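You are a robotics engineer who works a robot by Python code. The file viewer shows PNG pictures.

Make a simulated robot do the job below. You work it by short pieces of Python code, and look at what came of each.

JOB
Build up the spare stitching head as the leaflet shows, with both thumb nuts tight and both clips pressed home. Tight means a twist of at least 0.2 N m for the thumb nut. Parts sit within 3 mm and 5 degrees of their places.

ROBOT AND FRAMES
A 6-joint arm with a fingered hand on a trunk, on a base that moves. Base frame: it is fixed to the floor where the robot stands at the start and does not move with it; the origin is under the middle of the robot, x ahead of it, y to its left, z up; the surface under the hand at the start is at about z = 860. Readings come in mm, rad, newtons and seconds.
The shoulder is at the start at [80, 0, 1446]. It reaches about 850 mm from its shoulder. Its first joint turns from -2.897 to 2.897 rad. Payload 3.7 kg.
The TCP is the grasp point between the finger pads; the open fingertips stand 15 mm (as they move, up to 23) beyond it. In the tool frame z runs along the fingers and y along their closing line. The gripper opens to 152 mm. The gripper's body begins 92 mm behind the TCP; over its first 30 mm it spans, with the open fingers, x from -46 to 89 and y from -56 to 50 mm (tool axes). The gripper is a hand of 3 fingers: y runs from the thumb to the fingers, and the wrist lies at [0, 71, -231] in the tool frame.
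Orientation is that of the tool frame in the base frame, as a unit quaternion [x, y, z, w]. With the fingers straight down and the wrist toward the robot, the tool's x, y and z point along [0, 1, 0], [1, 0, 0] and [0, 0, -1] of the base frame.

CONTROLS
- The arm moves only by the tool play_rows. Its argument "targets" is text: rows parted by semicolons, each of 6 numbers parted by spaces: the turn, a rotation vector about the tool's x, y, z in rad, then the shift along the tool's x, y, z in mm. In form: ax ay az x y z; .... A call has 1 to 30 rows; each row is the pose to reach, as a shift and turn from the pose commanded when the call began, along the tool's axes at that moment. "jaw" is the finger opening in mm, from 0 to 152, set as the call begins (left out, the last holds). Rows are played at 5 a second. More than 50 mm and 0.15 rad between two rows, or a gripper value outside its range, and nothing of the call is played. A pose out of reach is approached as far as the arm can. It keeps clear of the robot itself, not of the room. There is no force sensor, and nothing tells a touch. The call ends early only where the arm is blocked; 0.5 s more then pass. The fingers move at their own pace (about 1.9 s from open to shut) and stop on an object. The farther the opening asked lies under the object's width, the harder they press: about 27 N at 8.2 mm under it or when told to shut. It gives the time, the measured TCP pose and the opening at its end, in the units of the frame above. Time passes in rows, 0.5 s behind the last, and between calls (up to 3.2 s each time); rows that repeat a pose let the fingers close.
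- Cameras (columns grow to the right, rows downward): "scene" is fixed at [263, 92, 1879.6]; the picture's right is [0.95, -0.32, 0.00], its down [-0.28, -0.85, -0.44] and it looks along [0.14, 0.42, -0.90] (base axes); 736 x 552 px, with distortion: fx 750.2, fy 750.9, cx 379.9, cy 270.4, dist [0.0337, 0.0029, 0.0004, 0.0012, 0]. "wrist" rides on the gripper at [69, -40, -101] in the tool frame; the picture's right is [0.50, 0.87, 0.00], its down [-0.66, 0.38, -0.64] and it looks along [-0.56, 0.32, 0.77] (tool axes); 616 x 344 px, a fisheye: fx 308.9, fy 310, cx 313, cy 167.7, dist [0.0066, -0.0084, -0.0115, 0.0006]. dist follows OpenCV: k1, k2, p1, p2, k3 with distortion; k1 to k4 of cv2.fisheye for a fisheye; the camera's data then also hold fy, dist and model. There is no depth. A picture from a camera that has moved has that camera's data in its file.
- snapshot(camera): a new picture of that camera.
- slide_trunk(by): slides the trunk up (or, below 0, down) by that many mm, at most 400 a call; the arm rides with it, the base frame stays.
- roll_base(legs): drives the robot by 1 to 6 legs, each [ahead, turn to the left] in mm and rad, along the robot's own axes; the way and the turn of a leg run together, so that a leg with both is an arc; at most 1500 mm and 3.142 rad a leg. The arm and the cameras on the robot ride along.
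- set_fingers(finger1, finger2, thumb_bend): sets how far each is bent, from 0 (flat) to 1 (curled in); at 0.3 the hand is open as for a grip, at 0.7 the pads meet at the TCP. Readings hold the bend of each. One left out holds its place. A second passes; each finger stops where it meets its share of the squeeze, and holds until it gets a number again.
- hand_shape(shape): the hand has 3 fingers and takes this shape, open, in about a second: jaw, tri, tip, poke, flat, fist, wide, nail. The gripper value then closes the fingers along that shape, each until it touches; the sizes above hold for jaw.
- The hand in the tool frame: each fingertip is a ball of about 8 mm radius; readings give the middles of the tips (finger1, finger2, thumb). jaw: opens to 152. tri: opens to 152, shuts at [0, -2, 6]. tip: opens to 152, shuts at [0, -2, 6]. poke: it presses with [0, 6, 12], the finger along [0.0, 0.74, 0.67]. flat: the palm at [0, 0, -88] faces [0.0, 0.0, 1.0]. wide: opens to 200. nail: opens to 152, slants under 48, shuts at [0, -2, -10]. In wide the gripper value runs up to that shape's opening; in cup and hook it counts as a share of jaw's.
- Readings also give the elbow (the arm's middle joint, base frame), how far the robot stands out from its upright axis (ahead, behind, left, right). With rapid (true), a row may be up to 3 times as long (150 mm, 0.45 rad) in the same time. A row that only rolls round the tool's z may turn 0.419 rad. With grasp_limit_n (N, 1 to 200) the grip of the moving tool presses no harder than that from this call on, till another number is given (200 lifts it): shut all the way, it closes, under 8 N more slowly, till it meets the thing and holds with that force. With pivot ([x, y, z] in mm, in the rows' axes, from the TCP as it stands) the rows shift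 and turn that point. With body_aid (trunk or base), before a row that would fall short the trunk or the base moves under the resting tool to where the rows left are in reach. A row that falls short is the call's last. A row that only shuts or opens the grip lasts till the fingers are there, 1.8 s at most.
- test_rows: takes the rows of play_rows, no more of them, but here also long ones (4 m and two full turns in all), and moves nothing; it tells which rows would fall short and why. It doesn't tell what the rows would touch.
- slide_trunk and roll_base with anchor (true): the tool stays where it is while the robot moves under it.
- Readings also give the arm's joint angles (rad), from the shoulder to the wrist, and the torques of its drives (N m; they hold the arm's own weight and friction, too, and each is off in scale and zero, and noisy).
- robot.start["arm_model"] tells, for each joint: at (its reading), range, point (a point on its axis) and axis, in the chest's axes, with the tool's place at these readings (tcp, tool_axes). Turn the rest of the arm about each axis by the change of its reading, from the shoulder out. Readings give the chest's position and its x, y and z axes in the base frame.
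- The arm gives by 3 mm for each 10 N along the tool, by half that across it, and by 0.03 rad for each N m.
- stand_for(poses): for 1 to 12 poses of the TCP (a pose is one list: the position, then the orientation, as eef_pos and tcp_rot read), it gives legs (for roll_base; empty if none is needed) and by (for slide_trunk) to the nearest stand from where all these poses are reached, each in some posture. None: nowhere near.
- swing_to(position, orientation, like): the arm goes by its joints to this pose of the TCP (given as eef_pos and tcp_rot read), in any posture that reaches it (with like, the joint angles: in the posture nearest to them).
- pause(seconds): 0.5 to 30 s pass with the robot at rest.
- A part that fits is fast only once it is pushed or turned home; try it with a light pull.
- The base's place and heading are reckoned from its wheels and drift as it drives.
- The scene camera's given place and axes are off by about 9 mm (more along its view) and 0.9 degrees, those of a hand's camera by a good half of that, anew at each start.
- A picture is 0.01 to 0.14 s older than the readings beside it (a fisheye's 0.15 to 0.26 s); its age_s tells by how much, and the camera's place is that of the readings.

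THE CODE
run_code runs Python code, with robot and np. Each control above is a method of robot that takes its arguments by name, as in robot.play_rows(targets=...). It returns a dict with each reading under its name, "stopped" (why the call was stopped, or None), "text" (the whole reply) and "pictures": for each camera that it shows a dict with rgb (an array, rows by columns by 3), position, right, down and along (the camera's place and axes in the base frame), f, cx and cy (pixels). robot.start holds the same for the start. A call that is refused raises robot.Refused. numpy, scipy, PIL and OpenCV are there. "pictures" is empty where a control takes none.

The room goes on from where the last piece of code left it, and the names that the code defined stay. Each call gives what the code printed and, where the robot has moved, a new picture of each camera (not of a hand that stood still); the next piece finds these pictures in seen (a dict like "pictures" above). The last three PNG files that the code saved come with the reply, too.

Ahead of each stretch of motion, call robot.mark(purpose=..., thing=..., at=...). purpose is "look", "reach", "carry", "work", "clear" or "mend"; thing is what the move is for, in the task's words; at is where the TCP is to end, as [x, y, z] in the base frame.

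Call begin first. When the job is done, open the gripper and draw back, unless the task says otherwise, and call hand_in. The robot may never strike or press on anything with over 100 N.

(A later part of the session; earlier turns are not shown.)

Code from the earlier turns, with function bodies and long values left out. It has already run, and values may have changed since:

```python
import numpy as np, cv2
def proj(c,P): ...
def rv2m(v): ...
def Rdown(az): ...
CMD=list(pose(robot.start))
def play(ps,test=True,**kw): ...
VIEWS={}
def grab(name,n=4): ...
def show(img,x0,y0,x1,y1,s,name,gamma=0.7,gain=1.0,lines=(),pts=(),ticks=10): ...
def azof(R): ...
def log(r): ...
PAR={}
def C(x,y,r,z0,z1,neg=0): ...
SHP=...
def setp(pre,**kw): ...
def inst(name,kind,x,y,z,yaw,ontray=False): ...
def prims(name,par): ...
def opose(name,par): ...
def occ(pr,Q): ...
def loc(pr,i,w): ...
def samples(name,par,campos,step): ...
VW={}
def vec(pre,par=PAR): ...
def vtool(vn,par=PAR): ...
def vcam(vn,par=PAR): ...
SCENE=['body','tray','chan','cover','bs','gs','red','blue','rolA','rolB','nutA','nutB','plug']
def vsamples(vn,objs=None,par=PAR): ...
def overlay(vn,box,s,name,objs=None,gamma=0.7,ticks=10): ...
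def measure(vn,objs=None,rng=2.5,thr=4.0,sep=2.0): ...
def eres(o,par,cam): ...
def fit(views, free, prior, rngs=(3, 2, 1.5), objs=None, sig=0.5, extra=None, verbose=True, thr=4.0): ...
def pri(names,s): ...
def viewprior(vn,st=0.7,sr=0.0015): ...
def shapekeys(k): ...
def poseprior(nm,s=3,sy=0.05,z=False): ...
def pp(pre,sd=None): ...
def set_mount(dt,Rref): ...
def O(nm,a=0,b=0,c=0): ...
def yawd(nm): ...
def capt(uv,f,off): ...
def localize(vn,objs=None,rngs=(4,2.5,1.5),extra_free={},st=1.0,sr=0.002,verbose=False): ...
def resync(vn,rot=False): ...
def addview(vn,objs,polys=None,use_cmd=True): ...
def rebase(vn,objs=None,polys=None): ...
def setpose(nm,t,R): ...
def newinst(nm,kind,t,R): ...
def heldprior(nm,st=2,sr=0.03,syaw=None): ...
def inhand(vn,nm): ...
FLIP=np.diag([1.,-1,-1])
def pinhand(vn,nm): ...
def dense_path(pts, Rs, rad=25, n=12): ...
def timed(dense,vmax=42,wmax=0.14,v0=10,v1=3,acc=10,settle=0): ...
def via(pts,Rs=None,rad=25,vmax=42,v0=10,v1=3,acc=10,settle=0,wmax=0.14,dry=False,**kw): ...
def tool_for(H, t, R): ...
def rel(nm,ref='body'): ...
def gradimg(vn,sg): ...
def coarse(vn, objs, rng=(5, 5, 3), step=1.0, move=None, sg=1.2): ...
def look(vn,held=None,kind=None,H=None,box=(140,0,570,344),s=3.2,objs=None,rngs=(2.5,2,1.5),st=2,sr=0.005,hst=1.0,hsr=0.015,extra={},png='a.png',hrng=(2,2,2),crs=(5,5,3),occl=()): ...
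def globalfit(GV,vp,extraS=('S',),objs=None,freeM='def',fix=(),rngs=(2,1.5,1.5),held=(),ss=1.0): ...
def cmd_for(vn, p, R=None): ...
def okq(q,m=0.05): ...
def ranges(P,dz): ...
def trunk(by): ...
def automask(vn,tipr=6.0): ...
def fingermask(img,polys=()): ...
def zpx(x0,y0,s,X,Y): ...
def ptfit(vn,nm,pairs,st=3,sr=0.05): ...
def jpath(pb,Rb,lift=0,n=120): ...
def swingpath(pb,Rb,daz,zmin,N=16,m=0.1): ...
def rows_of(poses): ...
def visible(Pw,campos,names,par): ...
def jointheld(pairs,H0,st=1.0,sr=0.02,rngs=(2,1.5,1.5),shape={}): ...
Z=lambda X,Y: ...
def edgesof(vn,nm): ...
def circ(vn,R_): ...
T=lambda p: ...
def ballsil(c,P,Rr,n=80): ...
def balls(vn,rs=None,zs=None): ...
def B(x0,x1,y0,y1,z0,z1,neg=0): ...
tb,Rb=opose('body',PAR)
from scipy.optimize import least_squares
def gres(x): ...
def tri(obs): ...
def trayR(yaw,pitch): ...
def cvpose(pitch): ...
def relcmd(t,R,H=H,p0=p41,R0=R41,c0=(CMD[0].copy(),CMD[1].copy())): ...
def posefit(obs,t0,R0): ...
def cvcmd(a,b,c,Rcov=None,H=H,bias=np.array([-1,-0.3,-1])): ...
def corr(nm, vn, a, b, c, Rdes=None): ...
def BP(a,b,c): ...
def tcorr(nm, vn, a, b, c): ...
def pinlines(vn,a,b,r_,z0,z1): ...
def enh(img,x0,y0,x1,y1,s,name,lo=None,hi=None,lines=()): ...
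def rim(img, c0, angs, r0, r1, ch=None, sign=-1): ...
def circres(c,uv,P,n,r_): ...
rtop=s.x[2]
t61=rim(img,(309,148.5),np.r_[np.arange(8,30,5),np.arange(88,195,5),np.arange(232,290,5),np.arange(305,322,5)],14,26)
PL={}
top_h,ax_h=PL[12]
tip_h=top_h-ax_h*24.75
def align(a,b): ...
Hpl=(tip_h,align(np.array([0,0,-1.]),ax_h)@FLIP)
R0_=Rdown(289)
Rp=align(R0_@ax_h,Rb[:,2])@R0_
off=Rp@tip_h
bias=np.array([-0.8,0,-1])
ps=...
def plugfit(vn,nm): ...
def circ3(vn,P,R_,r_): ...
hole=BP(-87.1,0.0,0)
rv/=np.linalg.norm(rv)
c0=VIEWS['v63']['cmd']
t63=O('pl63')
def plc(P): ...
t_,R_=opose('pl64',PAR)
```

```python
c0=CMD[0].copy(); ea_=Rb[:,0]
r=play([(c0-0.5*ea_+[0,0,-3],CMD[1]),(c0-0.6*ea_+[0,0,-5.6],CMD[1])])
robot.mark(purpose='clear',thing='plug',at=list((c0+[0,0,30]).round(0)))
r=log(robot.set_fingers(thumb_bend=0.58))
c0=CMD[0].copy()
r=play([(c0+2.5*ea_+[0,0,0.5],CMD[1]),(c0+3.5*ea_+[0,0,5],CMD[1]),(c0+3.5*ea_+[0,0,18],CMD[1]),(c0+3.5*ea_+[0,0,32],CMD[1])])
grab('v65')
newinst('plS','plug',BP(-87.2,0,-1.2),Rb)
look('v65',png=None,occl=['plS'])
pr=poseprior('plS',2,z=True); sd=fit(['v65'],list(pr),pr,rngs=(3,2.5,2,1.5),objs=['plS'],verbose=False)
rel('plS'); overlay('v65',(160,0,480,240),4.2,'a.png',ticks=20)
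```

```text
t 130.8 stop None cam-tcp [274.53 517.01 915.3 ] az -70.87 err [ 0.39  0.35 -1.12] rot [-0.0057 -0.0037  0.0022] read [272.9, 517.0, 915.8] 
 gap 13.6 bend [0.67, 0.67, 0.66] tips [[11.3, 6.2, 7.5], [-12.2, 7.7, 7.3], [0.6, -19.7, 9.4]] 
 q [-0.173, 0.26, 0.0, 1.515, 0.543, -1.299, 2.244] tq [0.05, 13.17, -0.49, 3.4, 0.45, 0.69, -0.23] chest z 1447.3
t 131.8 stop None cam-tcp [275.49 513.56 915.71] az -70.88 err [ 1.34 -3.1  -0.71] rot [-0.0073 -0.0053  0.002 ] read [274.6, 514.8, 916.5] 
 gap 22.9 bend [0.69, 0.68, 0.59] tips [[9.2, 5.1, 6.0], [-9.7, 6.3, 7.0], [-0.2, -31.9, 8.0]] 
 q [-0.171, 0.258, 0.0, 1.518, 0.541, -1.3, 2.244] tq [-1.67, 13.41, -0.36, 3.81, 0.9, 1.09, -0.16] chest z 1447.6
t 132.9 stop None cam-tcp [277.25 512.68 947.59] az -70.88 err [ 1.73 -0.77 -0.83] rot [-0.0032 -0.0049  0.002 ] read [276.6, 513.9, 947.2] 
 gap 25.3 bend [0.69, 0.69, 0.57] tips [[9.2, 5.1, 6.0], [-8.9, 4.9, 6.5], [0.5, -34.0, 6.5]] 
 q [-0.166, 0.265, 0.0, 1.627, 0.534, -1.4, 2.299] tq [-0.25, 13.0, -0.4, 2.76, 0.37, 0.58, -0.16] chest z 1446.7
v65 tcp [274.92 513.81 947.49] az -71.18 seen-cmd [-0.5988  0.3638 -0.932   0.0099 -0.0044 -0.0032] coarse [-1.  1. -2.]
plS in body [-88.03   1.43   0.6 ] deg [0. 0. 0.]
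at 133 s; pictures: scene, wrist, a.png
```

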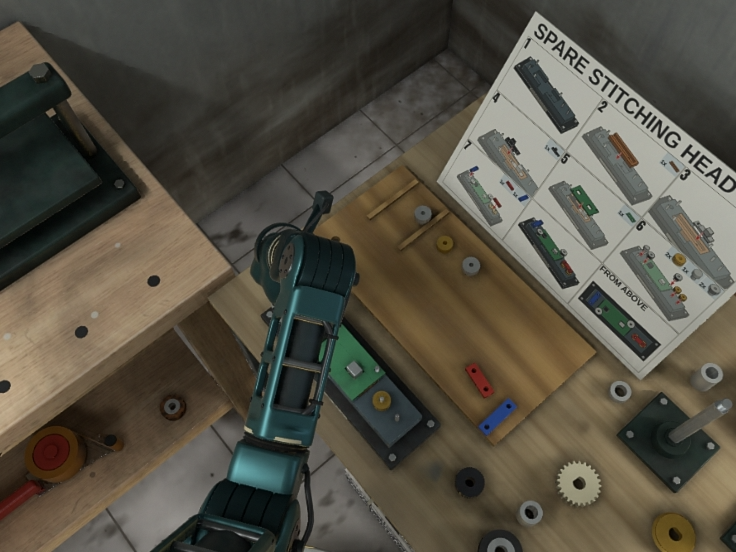

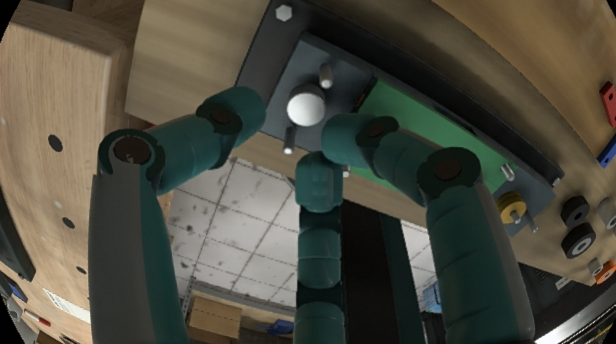

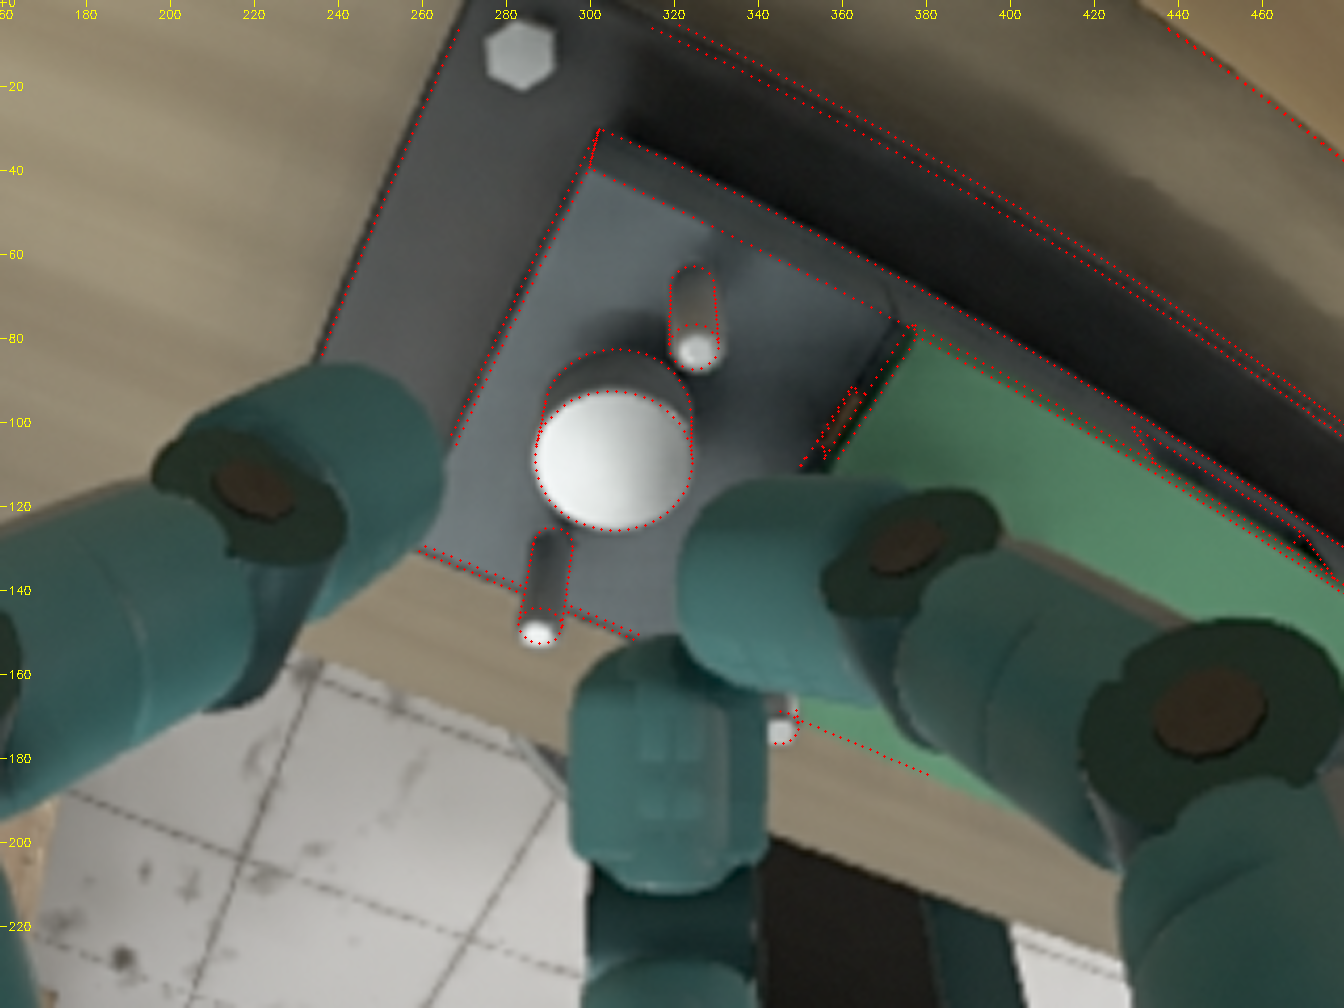

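```python
PAR['plug.s']=2.0
setpose('plS',BP(-87.2,0,-2.0),Rb); SCENE.append('plS')
for nm,P in (('rolA',O('rolA',0,0,16)),('rolA hi',O('rolA',0,0,40)),('r2',BP(118,0,16)),('r2 hi',BP(118,0,45)),('nutA',O('nutA',0,0,22)),('nutB',O('nutB',0,0,22)),('nutB hi',O('nutB',0,0,48)),('nutR',BP(51,23.7,29)),('nutR hi',BP(51,23.7,42)),('nutL',BP(-51,-23.7,29)),('nutL hi',BP(-51,-23.7,42))):
    print(nm,[(dz,ranges(P,dz)) for dz in (30,0,-80,-140)])
print([j['range'] for j in robot.start['arm_model']['joints']] if 'joints' in robot.start['arm_model'] else robot.start['arm_model'])
```

```text
rolA [(30, []), (0, []), (-80, [(193, 221), (236, 263)]), (-140, [(169, 219), (237, 287)])]
rolA hi [(30, []), (0, []), (-80, [(182, 220), (236, 275)]), (-140, [(163, 219), (238, 294)])]
r2 [(30, [(116, 213), (229, 326)]), (0, [(126, 212), (230, 316)]), (-80, [(147, 210), (232, 294)]), (-140, [(168, 207), (234, 274)])]
r2 hi [(30, [(125, 212), (230, 317)]), (0, [(134, 211), (230, 308)]), (-80, [(156, 209), (233, 286)]), (-140, [(184, 205), (236, 258)])]
nutA [(30, []), (0, []), (-80, [(164, 215), (232, 282)]), (-140, [(145, 214), (233, 301)])]
nutB [(30, []), (0, []), (-80, []), (-140, [(204, 224), (241, 261)])]
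nutB hi [(30, []), (0, []), (-80, []), (-140, [(194, 224), (241, 271)])]
nutR [(30, [(122, 221), (238, 337)]), (0, [(132, 220), (239, 327)]), (-80, [(154, 218), (241, 305)]), (-140, [(173, 215), (243, 286)])]
nutR hi [(30, [(126, 221), (238, 333)]), (0, [(135, 220), (239, 324)]), (-80, [(157, 218), (241, 302)]), (-140, [(178, 215), (244, 280)])]
nutL [(30, [(134, 237), (254, 358)]), (0, [(145, 236), (255, 347)]), (-80, [(167, 234), (257, 324)]), (-140, [(185, 232), (259, 306)])]
nutL hi [(30, [(139, 237), (255, 353)]), (0, [(149, 236), (255, 343)]), (-80, [(171, 234), (258, 321)]), (-140, [(190, 231), (260, 301)])]
{'at': [0.16825, 0.86603, 0.0, 0.45553, -0.11921, -2.0101, -0.18029], 'range': [[-2.86234, 2.86234], [-1.15192, 2.16421], [0.0, 0.0], [0.03491, 2.56563], [-2.86234, 2.86234], [-2.00713, 0.95993], [-3.00197, 3.00197]], 'point': [[79.9, 0.0, 98.3], [79.9, 0.0, 0.1], [156.8, -13.0, -66.3], [358.7, -47.3, -194.3], [430.2, -59.5, -248.9], [600.2, -88.3, -292.8], [555.2, -88.3, -346.4]], 'axis': [[0.0, 0.0, -1.0], [-0.1675, -0.9859, 0.0], [0.0, 0.0, 0.0], [-0.1675, -0.9859, 0.0], [0.9555, -0.1623, -0.2465], [-0.1374, -0.9838, 0.1153], [-0.6427, 0.0, -0.7661]], 'slides': [False, False, False, False, False, False, False], 'tcp': [529.5, -88.3, -523.4], 'tool_axes': [[0.0, 1.0, -0.0001], [1.0, 0.0, 0.0001], [0.0001, -0.0001, -1.0]]}
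at 133 s; pictures: none, as the robot has not moved
```

```python
P=O('rolA')
robot.mark(purpose='reach',thing='roller',at=[P[0].round(),P[1].round(),884])
ps=via([[380,540,970],[P[0],P[1],987]],[266,245],rad=30,vmax=46,v0=18,v1=6,acc=16,dry=True)
print(robot.test_rows(targets=rows_of(ps))['text'])
r=play(ps,jaw=38,grasp_limit_n=10)
r=trunk(-80)
grab('v66')
look('v66',box=(100,0,560,300),s=2.9,extra={**poseprior('rolA',1),**poseprior('nutA',1),**poseprior('nutB',1)})
print(O('rolA').round(2),O('nutA').round(2),O('nutB').round(2))
print(inhand('v66','rolA')[0].round(2))
```

```text
every row is in reach
fingertips at the last pose, as now bent (base frame): [[510.0, 558.0, 981.0], [494.0, 566.0, 981.0], [519.0, 598.0, 980.0]]
t 135.1 stop None cam-tcp [505.15 567.38 987.95] az -114.88 err [0.73 1.07 0.95] rot [-0.0047  0.0026  0.0022] read [505.2, 566.7, 987.9] 
 gap 37.7 bend [0.6, 0.6, 0.6] tips [[24.0, 12.7, 6.0], [-24.6, 14.7, 6.1], [-0.2, -27.8, 7.1]] 
 q [0.056, 0.852, 0.0, 0.738, 0.262, -0.941, 2.723] tq [-0.09, 19.74, -0.35, 3.54, 0.17, 0.71, -0.12] chest z 1446.7
t 136.6 stop None cam-tcp [505.49 568.28 906.37] az -114.85 err [ 1.07  1.97 -0.63] rot [-0.0054  0.0004  0.0025] read [505.4, 566.0, 907.8] 
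 gap 37.7 bend [0.6, 0.6, 0.6] tips [[24.0, 12.7, 6.0], [-24.6, 14.7, 6.1], [-0.2, -27.8, 7.1]] 
 q [0.056, 0.848, 0.0, 0.749, 0.262, -0.948, 2.724] tq [-0.28, 20.71, -0.53, 2.93, 0.25, 0.83, -0.25] chest z 1365.6
v66 tcp [505.03 567.07 905.76] az -114.85 seen-cmd [ 0.6081  0.7589 -1.24   -0.0028 -0.0004  0.0026] coarse [ 1.  1. -1.]
[504.4  566.31 868.5 ] [526.21 516.15 868.5 ] [487.4  619.65 868.5 ]
[-0.3   0.86 37.27]
at 137 s; pictures: scene, wrist, a.png
```

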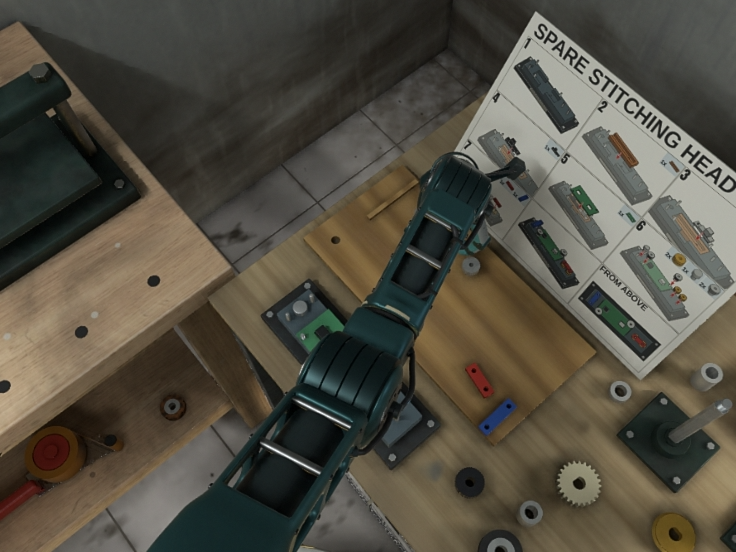

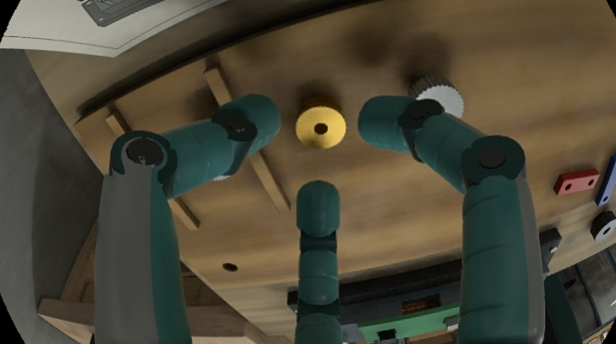

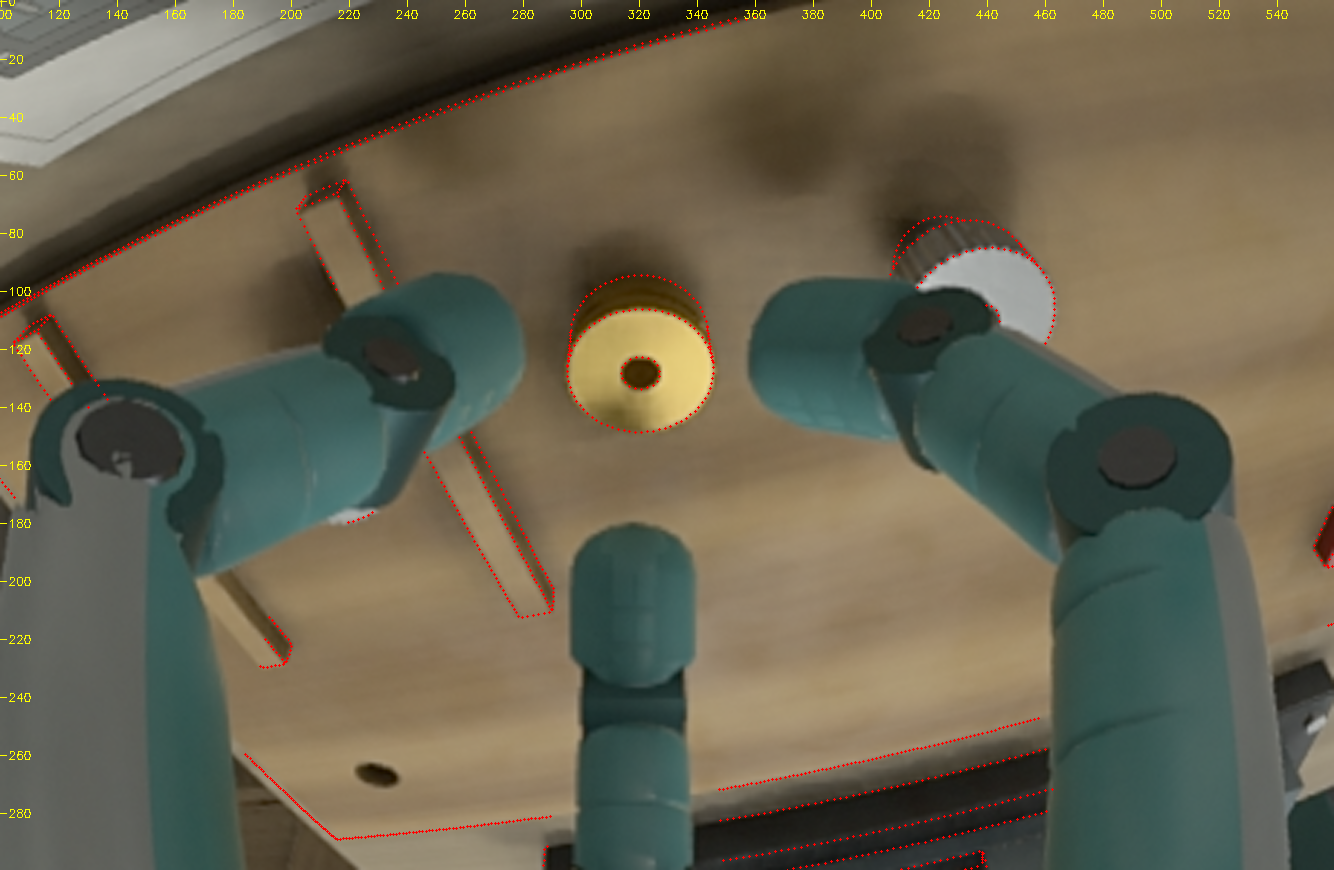

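```python
p,R=vtool('v66'); d=O('rolA')-p; c0=CMD[0].copy()
P1=c0+[d[0],d[1],-22.0]
r=via([c0+[d[0],d[1],-3],c0+[d[0],d[1],-10],P1],[255,260,260],rad=3,vmax=30,v0=20,v1=2,acc=10,jaw=33)
r=play([tuple(CMD)],jaw=0,grasp_limit_n=10)
SCENE.remove('rolA')
Pp=BP(118,0,17)
robot.mark(purpose='carry',thing='roller',at=list(Pp.round(0)))
c0=CMD[0].copy(); dirn=(Pp-c0); dirn[2]=0; dirn/=np.linalg.norm(dirn)
r=play([(c0+[0,0,1],CMD[1]),(c0+[0,0,7],CMD[1]),(c0+[0,0,19]+1*dirn,CMD[1]),(c0+[0,0,32]+8*dirn,CMD[1])])
grab('v67')
H=look('v67',held='rol67',kind='rol',H=(np.array([0,0.8,15.2]),FLIP.copy()),box=(160,20,480,260),s=4.2,hst=1.5,hsr=0.05,hrng=(3,3,3),extra={**poseprior('nutA',1)})
rel('rol67','tray'); print(O('nutA').round(2))
```

```text
t 137.9 stop None cam-tcp [502.91 566.45 884.57] az -99.75 err [-0.88  0.9  -0.43] rot [-0.0027 -0.0027  0.0043] read [503.0, 566.0, 885.8] 
 gap 32.5 bend [0.62, 0.62, 0.62] tips [[20.9, 11.8, 6.5], [-21.4, 12.2, 6.6], [-0.1, -24.4, 6.1]] 
 q [0.086, 0.934, 0.0, 0.485, 0.504, -0.887, 2.295] tq [0.12, 19.73, -0.45, 3.16, 0.33, 0.71, -0.26] chest z 1365.6
t 139.0 stop None cam-tcp [503.88 567.6  884.33] az -99.70 err [ 0.08  2.06 -0.67] rot [ 0.0006 -0.0021  0.0053] read [503.0, 566.2, 885.9] 
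 gap 19.0 bend [0.65, 0.65, 0.65] tips [[16.5, 9.4, 6.4], [-14.4, 8.7, 5.7], [-0.7, -17.1, 5.8]] 
 q [0.086, 0.93, 0.0, 0.49, 0.504, -0.887, 2.297] tq [0.01, 18.95, -0.42, 2.2, 0.18, 0.43, -0.21] chest z 1365.6
t 140.4 stop None cam-tcp [498.8  559.56 916.53] az -99.85 err [-0.63  0.71 -0.47] rot [-0.0008 -0.004   0.0027] read [498.7, 558.3, 917.6] 
 gap 20.5 bend [0.65, 0.65, 0.65] tips [[15.2, 8.1, 6.0], [-14.4, 8.7, 5.7], [0.3, -15.9, 5.8]] 
 q [0.089, 0.829, 0.0, 0.826, 0.436, -1.1, 2.421] tq [-0.58, 20.93, -0.43, 3.06, 0.32, 0.77, -0.25] chest z 1365.6
v67 tcp [498.84 558.06 916.65] az -99.82 seen-cmd [-0.5869 -0.7923 -0.3502  0.0018 -0.0049  0.0031] coarse [ 0.  0. -1.]
rol67 in hand [-0.02  0.59 15.12] rot deg [ 0.06 -0.79  0.  ]
rol67 in tray [-48.55  42.86  33.03] deg [-0.07  0.59 57.12]
[526.25 516.26 868.5 ]
at 140 s; pictures: scene, wrist, a.png
```

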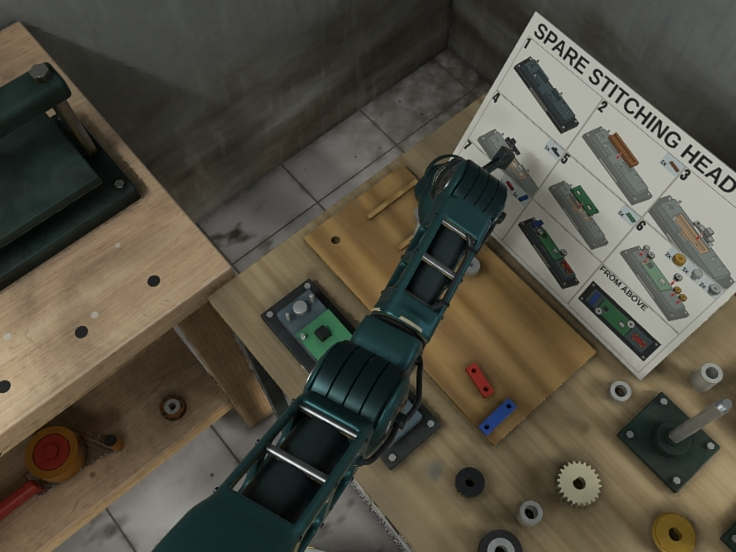

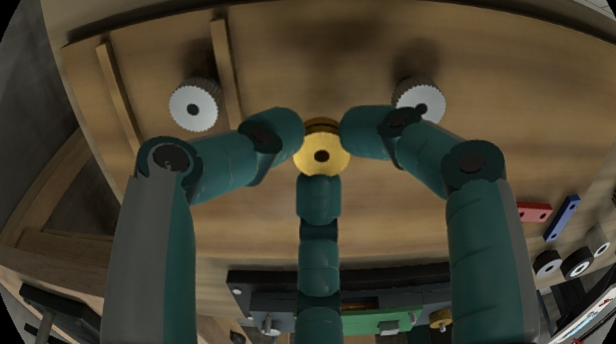

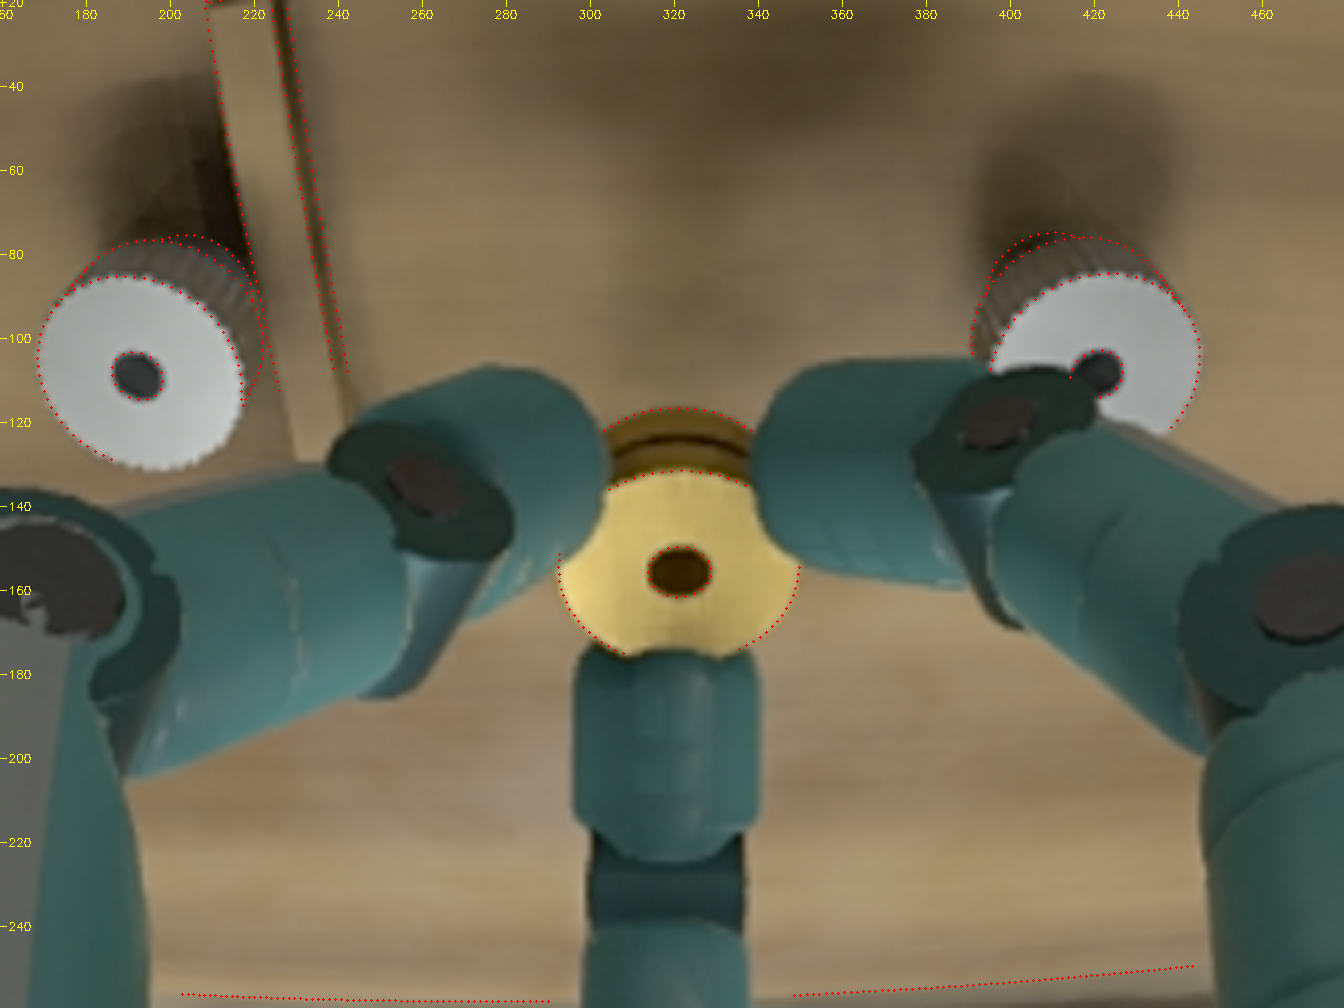

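```python
bias=np.array([0.3,-1.2,0]); Rp=Rdown(241); off=Rp@H[0]
ps=via([BP(100,60,36)-off-bias,BP(118.3,0,32)-off-bias,BP(118.3,0,25)-off-bias],[246,Rp,Rp],rad=12,vmax=44,v0=16,v1=2.5,acc=14,settle=1,dry=True)
print(robot.test_rows(targets=rows_of(ps))['text'])
r=play(ps)
grab('v68',8)
H=look('v68',held='rol68',kind='rol',H=H,box=(160,20,480,260),s=4.2,hst=1,hsr=0.03,hrng=(2,2,2))
rel('rol68')
L_=pinlines('v68',118.3,0,2.9,0,20.3)[0]
show(VIEWS['v68']['wrist']['img'],295,90,345,130,16,'b.png',lines=[L_],gamma=0.6)
im=VIEWS['v68']['wrist']['img'].mean(2); y0=int(round(L_[:,1].mean())); print(y0,im[y0-1:y0+2,306:332].mean(0).round(0),L_[:,0].min(),L_[:,0].max())
```

```text
every row is in reach
fingertips at the last pose, as now bent (base frame): [[361.0, 318.0, 931.0], [334.0, 333.0, 932.0], [360.0, 347.0, 931.0]]
t 142.8 stop None cam-tcp [352.38 334.38 936.31] az -119.01 err [ 0.83  1.06 -0.48] rot [-0.0024  0.0013 -0.0002] read [352.2, 333.7, 936.8] 
 gap 20.5 bend [0.65, 0.66, 0.65] tips [[15.2, 8.1, 6.0], [-14.4, 8.7, 5.7], [0.3, -15.9, 5.8]] 
 q [0.232, 0.037, 0.0, 2.236, 0.274, -1.623, 2.812] tq [0.02, 8.92, -0.45, 2.41, 0.21, 0.74, -0.22] chest z 1365.6
v68 tcp [350.05 331.96 936.18] az -119.21 seen-cmd [-1.5009 -1.3605 -0.6009  0.0034  0.0085 -0.0036] coarse [-1. -1.  1.]
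rol68 in hand [ 0.21  0.43 14.98] rot deg [ 0.12 -0.55  0.  ]
rol68 in body [117.72  -1.55  24.53] deg [-0.3   1.05 37.77]
109 [36. 34. 32. 30. 29. 28. 27. 25. 31. 35. 38. 37. 38. 40. 43. 46. 51. 57. 65. 64. 49. 39. 44. 46. 48. 50.] 314.17636332460177 325.47062926158884
at 143 s; pictures: scene, wrist, a.png, b.png
```

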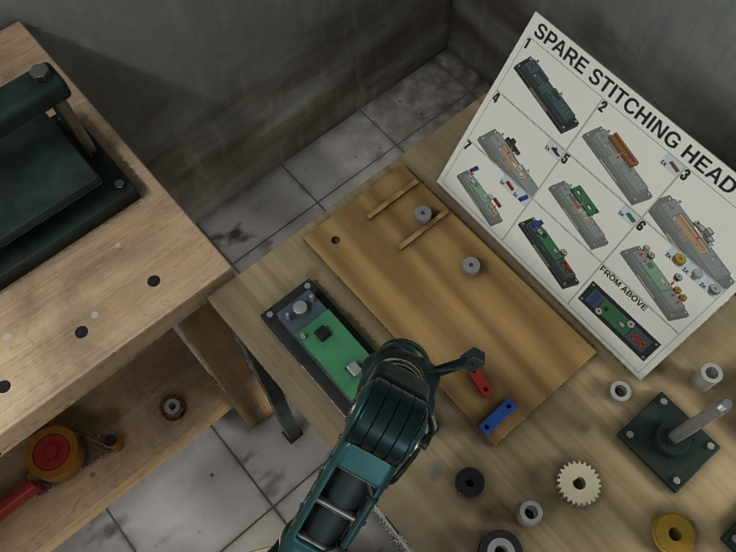

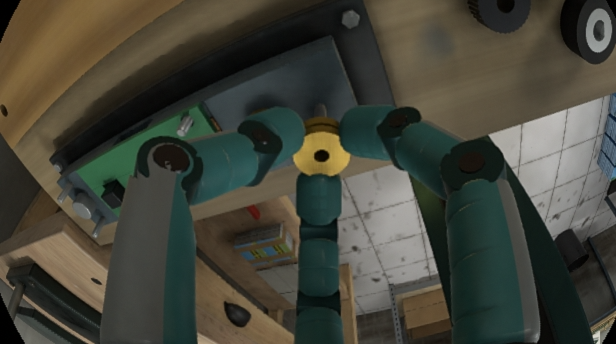

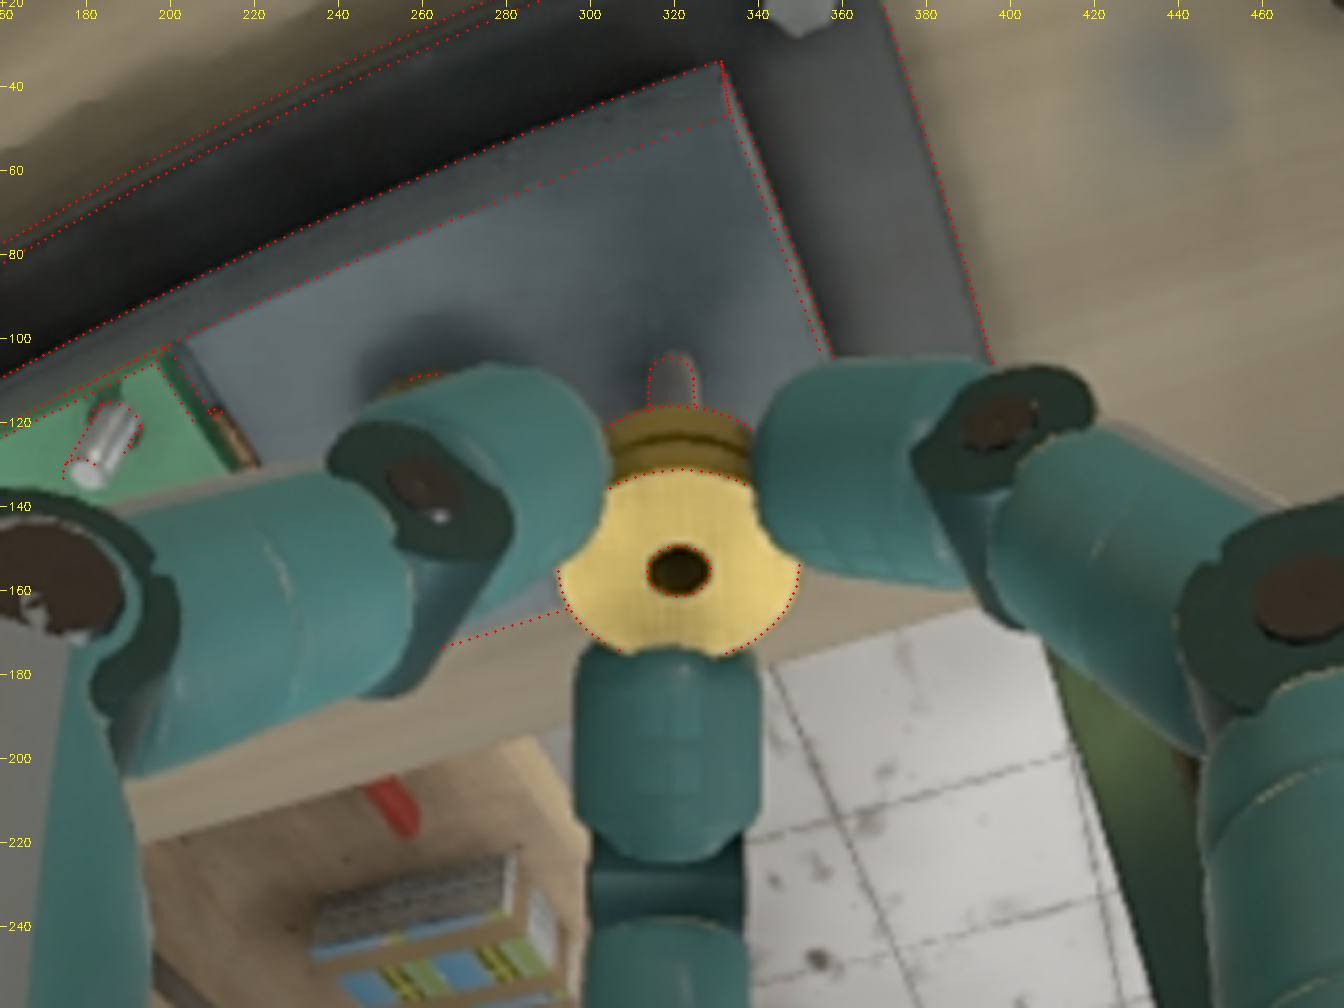

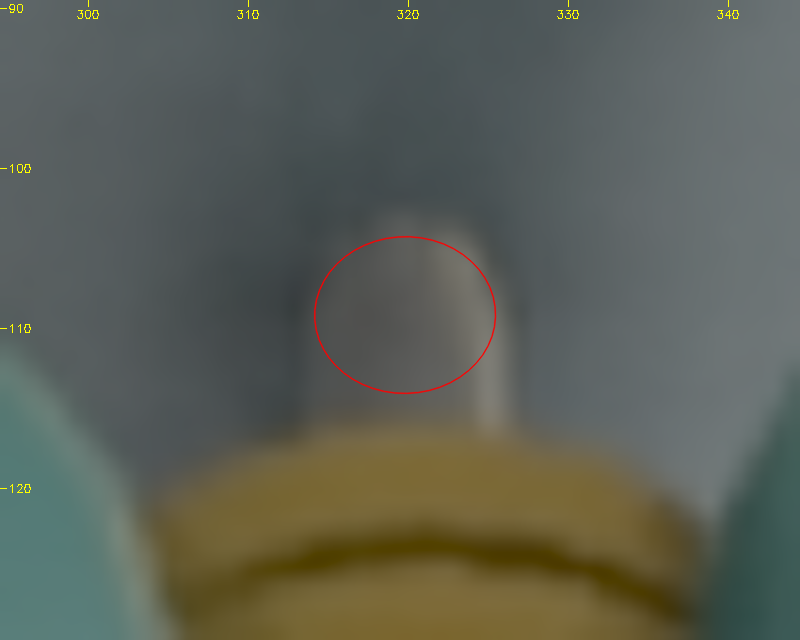

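```python
q=tcorr('rol68','v68',118.45,0.35,22.4)
r=play([q,q])
grab('v69',8)
H=look('v69',held='rol69',kind='rol',H=H,box=(160,20,480,260),s=4.2,hst=0.6,hsr=0.02,hrng=None,png='a.png')
rel('rol69')
L_=pinlines('v69',118.3,0,3.05,0,20.3)[0]
show(VIEWS['v69']['wrist']['img'],295,90,345,130,16,'b.png',lines=[L_],gamma=0.6)
im=VIEWS['v69']['wrist']['img'].mean(2); y0=int(round(L_[:,1].mean())); print(y0,im[y0-1:y0+2,306:332].mean(0).round(0),L_[:,0].min(),L_[:,0].max())
print(im[102:118,318:324].mean(1).round(0),L_[:,1].min())
```

```text
t 143.3 stop None cam-tcp [353.47 335.57 933.19] az -119.06 err [-0.11  2.18 -1.46] rot [-0.0041  0.0023 -0.0011] read [354.7, 333.0, 935.0] 
 gap 20.5 bend [0.65, 0.66, 0.65] tips [[15.2, 8.1, 6.0], [-14.4, 8.7, 5.7], [0.3, -15.9, 5.8]] 
 q [0.236, 0.038, 0.0, 2.224, 0.276, -1.614, 2.806] tq [0.22, 8.96, -0.5, 2.64, 0.24, 0.85, -0.23] chest z 1365.6
v69 tcp [351.18 332.2  933.53] az -119.17 seen-cmd [-2.4083 -1.1896 -1.1204  0.0012  0.0098 -0.0029] coarse [-2. -1.  0.]
rol69 in hand [ 0.23  0.41 14.95] rot deg [ 0.16 -0.55  0.  ]
rol69 in body [117.97  -0.41  21.91] deg [-0.4   1.01 37.81]
114 [36. 34. 32. 30. 28. 26. 24. 22. 26. 30. 33. 36. 38. 39. 41. 43. 46. 52. 63. 71. 58. 43. 45. 47. 49. 51.] 314.14014082755506 326.13848509708146
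[33. 33. 33. 33. 31. 32. 39. 48. 46. 45. 44. 43. 43. 43. 47. 55.] 108.47088831172871
at 143 s; pictures: scene, wrist, a.png, b.png
```

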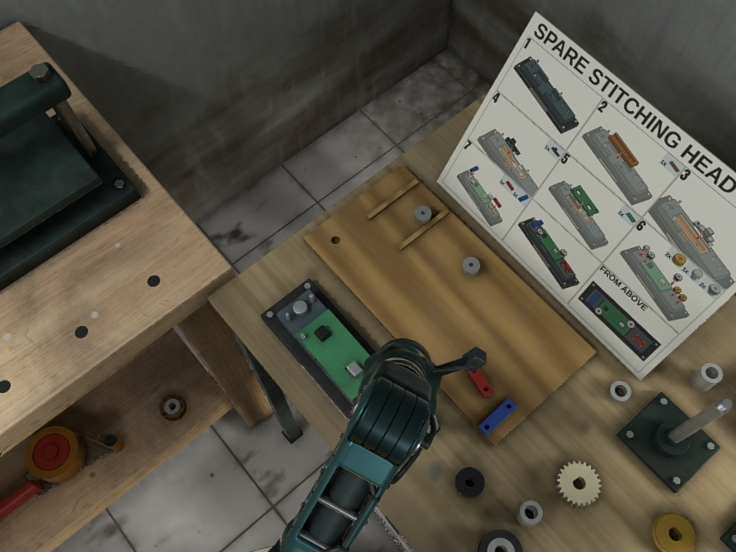

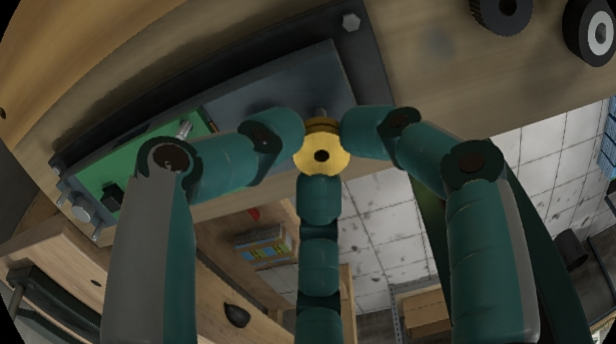

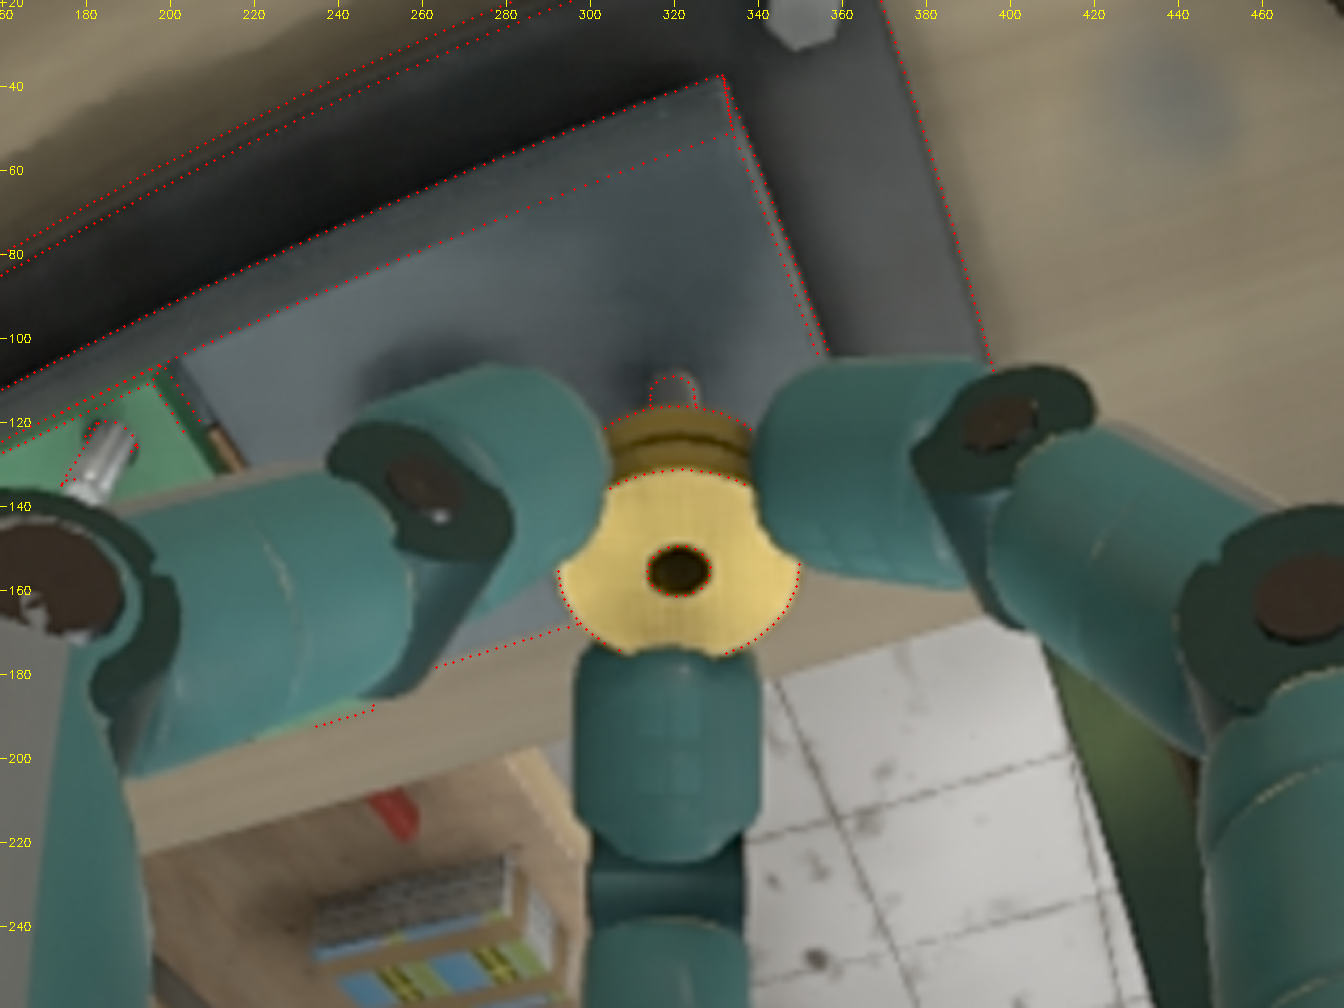

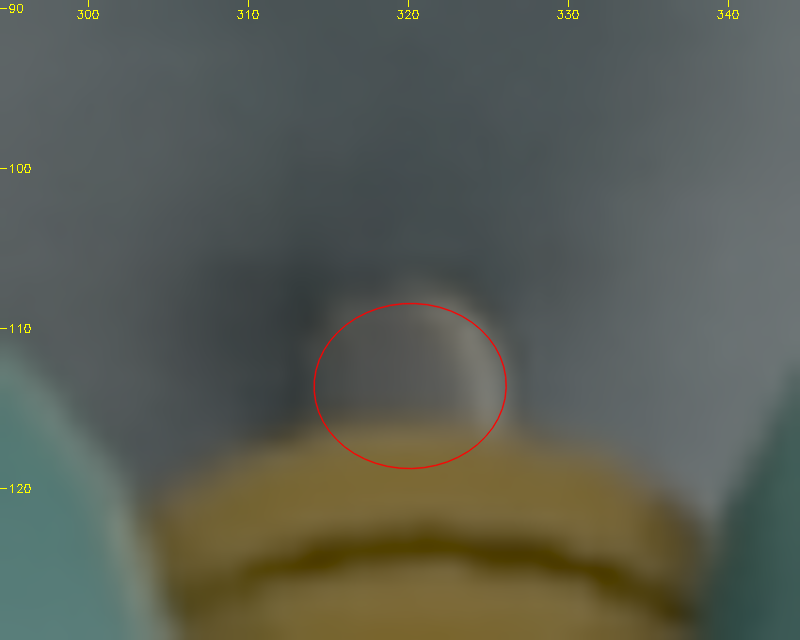

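```python
r=play([tcorr('rol69','v69',*x) for x in ((118.45,0.45,21.6),(118.45,0.35,20.3),(118.4,0.2,18.7),(118.4,0.2,16))])
grab('v70')
H=look('v70',held='rol70',kind='rol',H=H,box=(200,60,440,260),s=5,hst=2,hsr=0.06,hrng=(3,3,3))
rel('rol70')
```

```text
t 144.4 stop None cam-tcp [355.84 334.35 932.88] az -119.10 err [1.51 1.11 4.14] rot [-0.0009 -0.0003 -0.0017] read [354.4, 333.4, 933.0] 
 gap 20.4 bend [0.65, 0.66, 0.65] tips [[15.3, 8.7, 4.8], [-14.4, 8.7, 5.7], [0.3, -15.9, 5.8]] 
 q [0.239, 0.037, 0.0, 2.213, 0.278, -1.6, 2.8] tq [0.35, 6.17, -0.47, 0.14, 0.09, 0.28, -0.25] chest z 1365.4
v70 tcp [353.95 331.97 930.95] az -119.20 seen-cmd [-0.3764 -1.2634  2.2141  0.0022  0.0079 -0.0034] coarse [ 0. -1.  3.]
rol70 in hand [ 0.33  0.41 13.99] rot deg [-0.38 -1.04  0.  ]
rol70 in body [119.34   2.14  20.29] deg [-0.96  1.28 37.78]
at 144 s; pictures: scene, wrist, a.png
```

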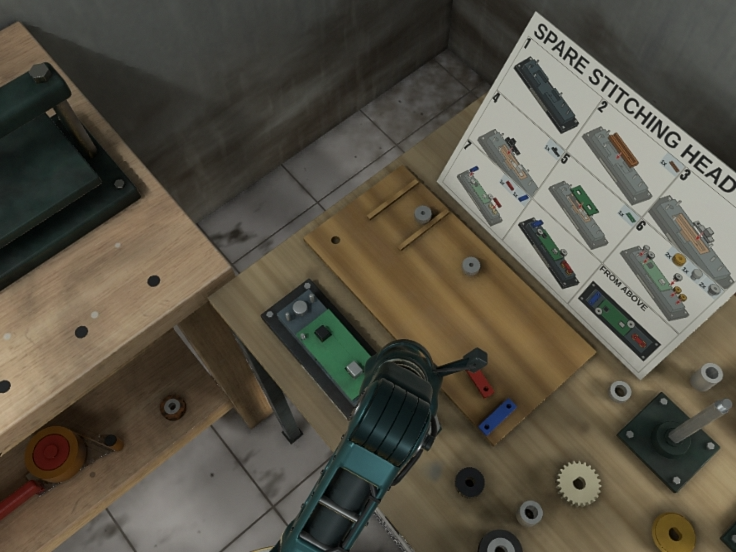

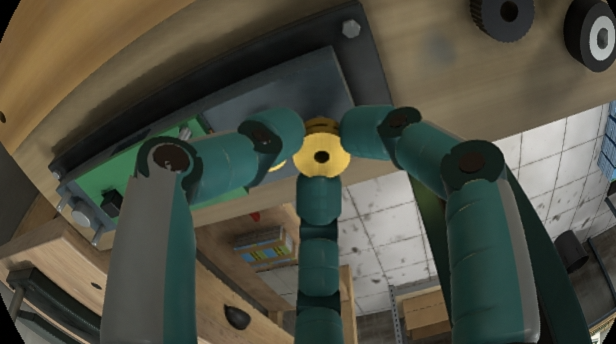

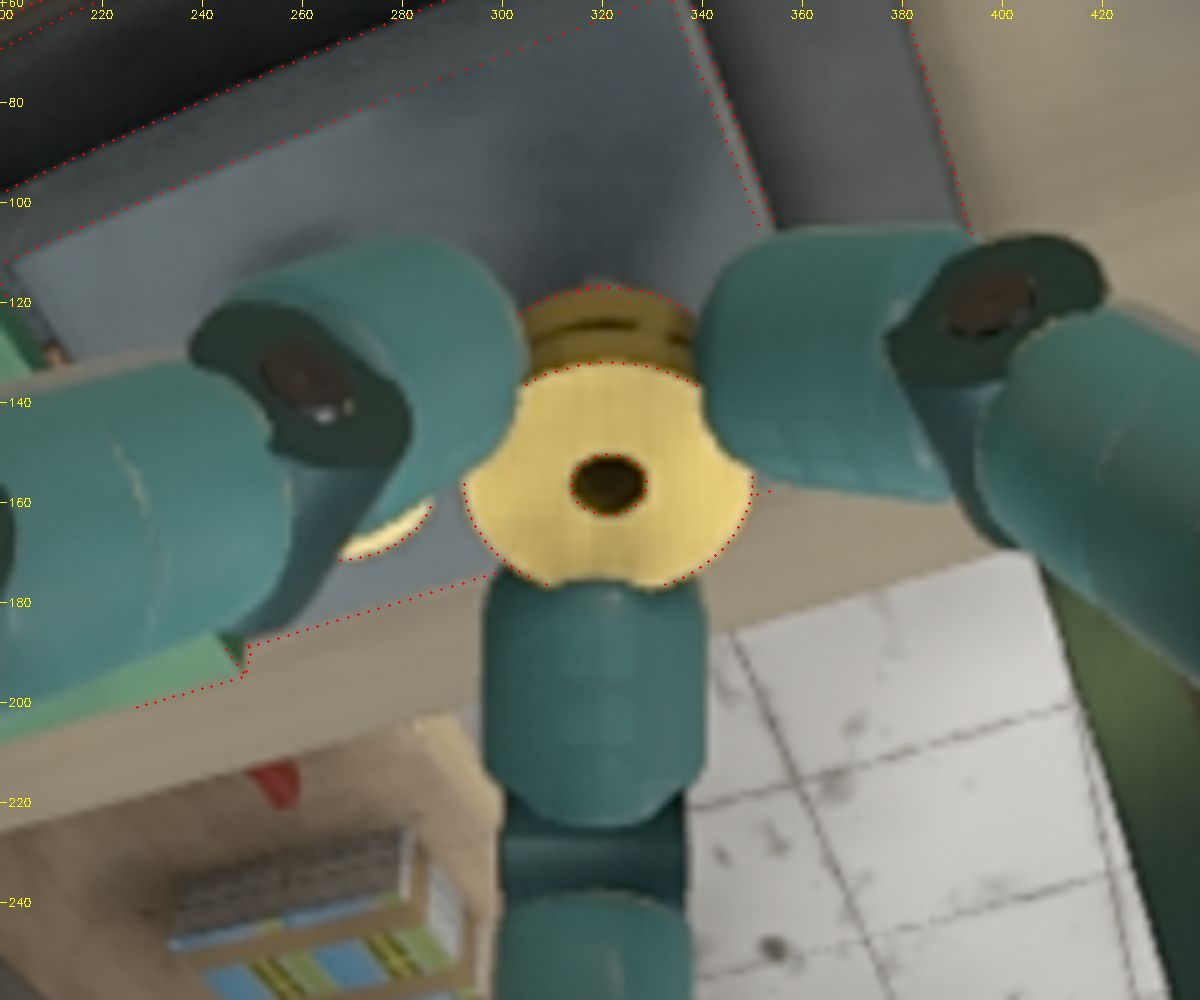

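```python
robot.mark(purpose='mend',thing='roller',at=list(BP(118,0,17).round(0)))
c0=CMD[0].copy()
r=play([(c0+Rb@[-0.2,-0.4,2.6],CMD[1]),(c0+Rb@[-0.6,-1.3,2.6],CMD[1])])
grab('v71')
H=look('v71',held='rol71',kind='rol',H=H,box=(200,60,440,260),s=5,hst=1,hsr=0.04,hrng=(2,2,2))
rel('rol71')
```

```text
t 145.1 stop None cam-tcp [353.84 334.81 931.03] az -119.03 err [ 0.94  1.54 -0.31] rot [-0.0053  0.0027 -0.0005] read [352.1, 332.3, 931.8] 
 gap 20.3 bend [0.65, 0.66, 0.65] tips [[15.3, 8.7, 4.8], [-14.4, 8.7, 5.7], [0.3, -15.9, 5.8]] 
 q [0.232, 0.033, 0.0, 2.218, 0.274, -1.604, 2.805] tq [-0.78, 8.11, -0.39, 2.46, 0.17, 0.94, -0.25] chest z 1364.3
v71 tcp [352.87 332.37 931.17] az -119.19 seen-cmd [-0.0197 -0.9115 -0.1707  0.0014  0.0086 -0.0033] coarse [0. 0. 1.]
rol71 in hand [ 0.36  0.38 14.33] rot deg [-0.59 -0.87  0.  ]
rol71 in body [118.57   1.33  20.17] deg [-1.17  1.04 37.79]
at 145 s; pictures: scene, wrist, a.png
```

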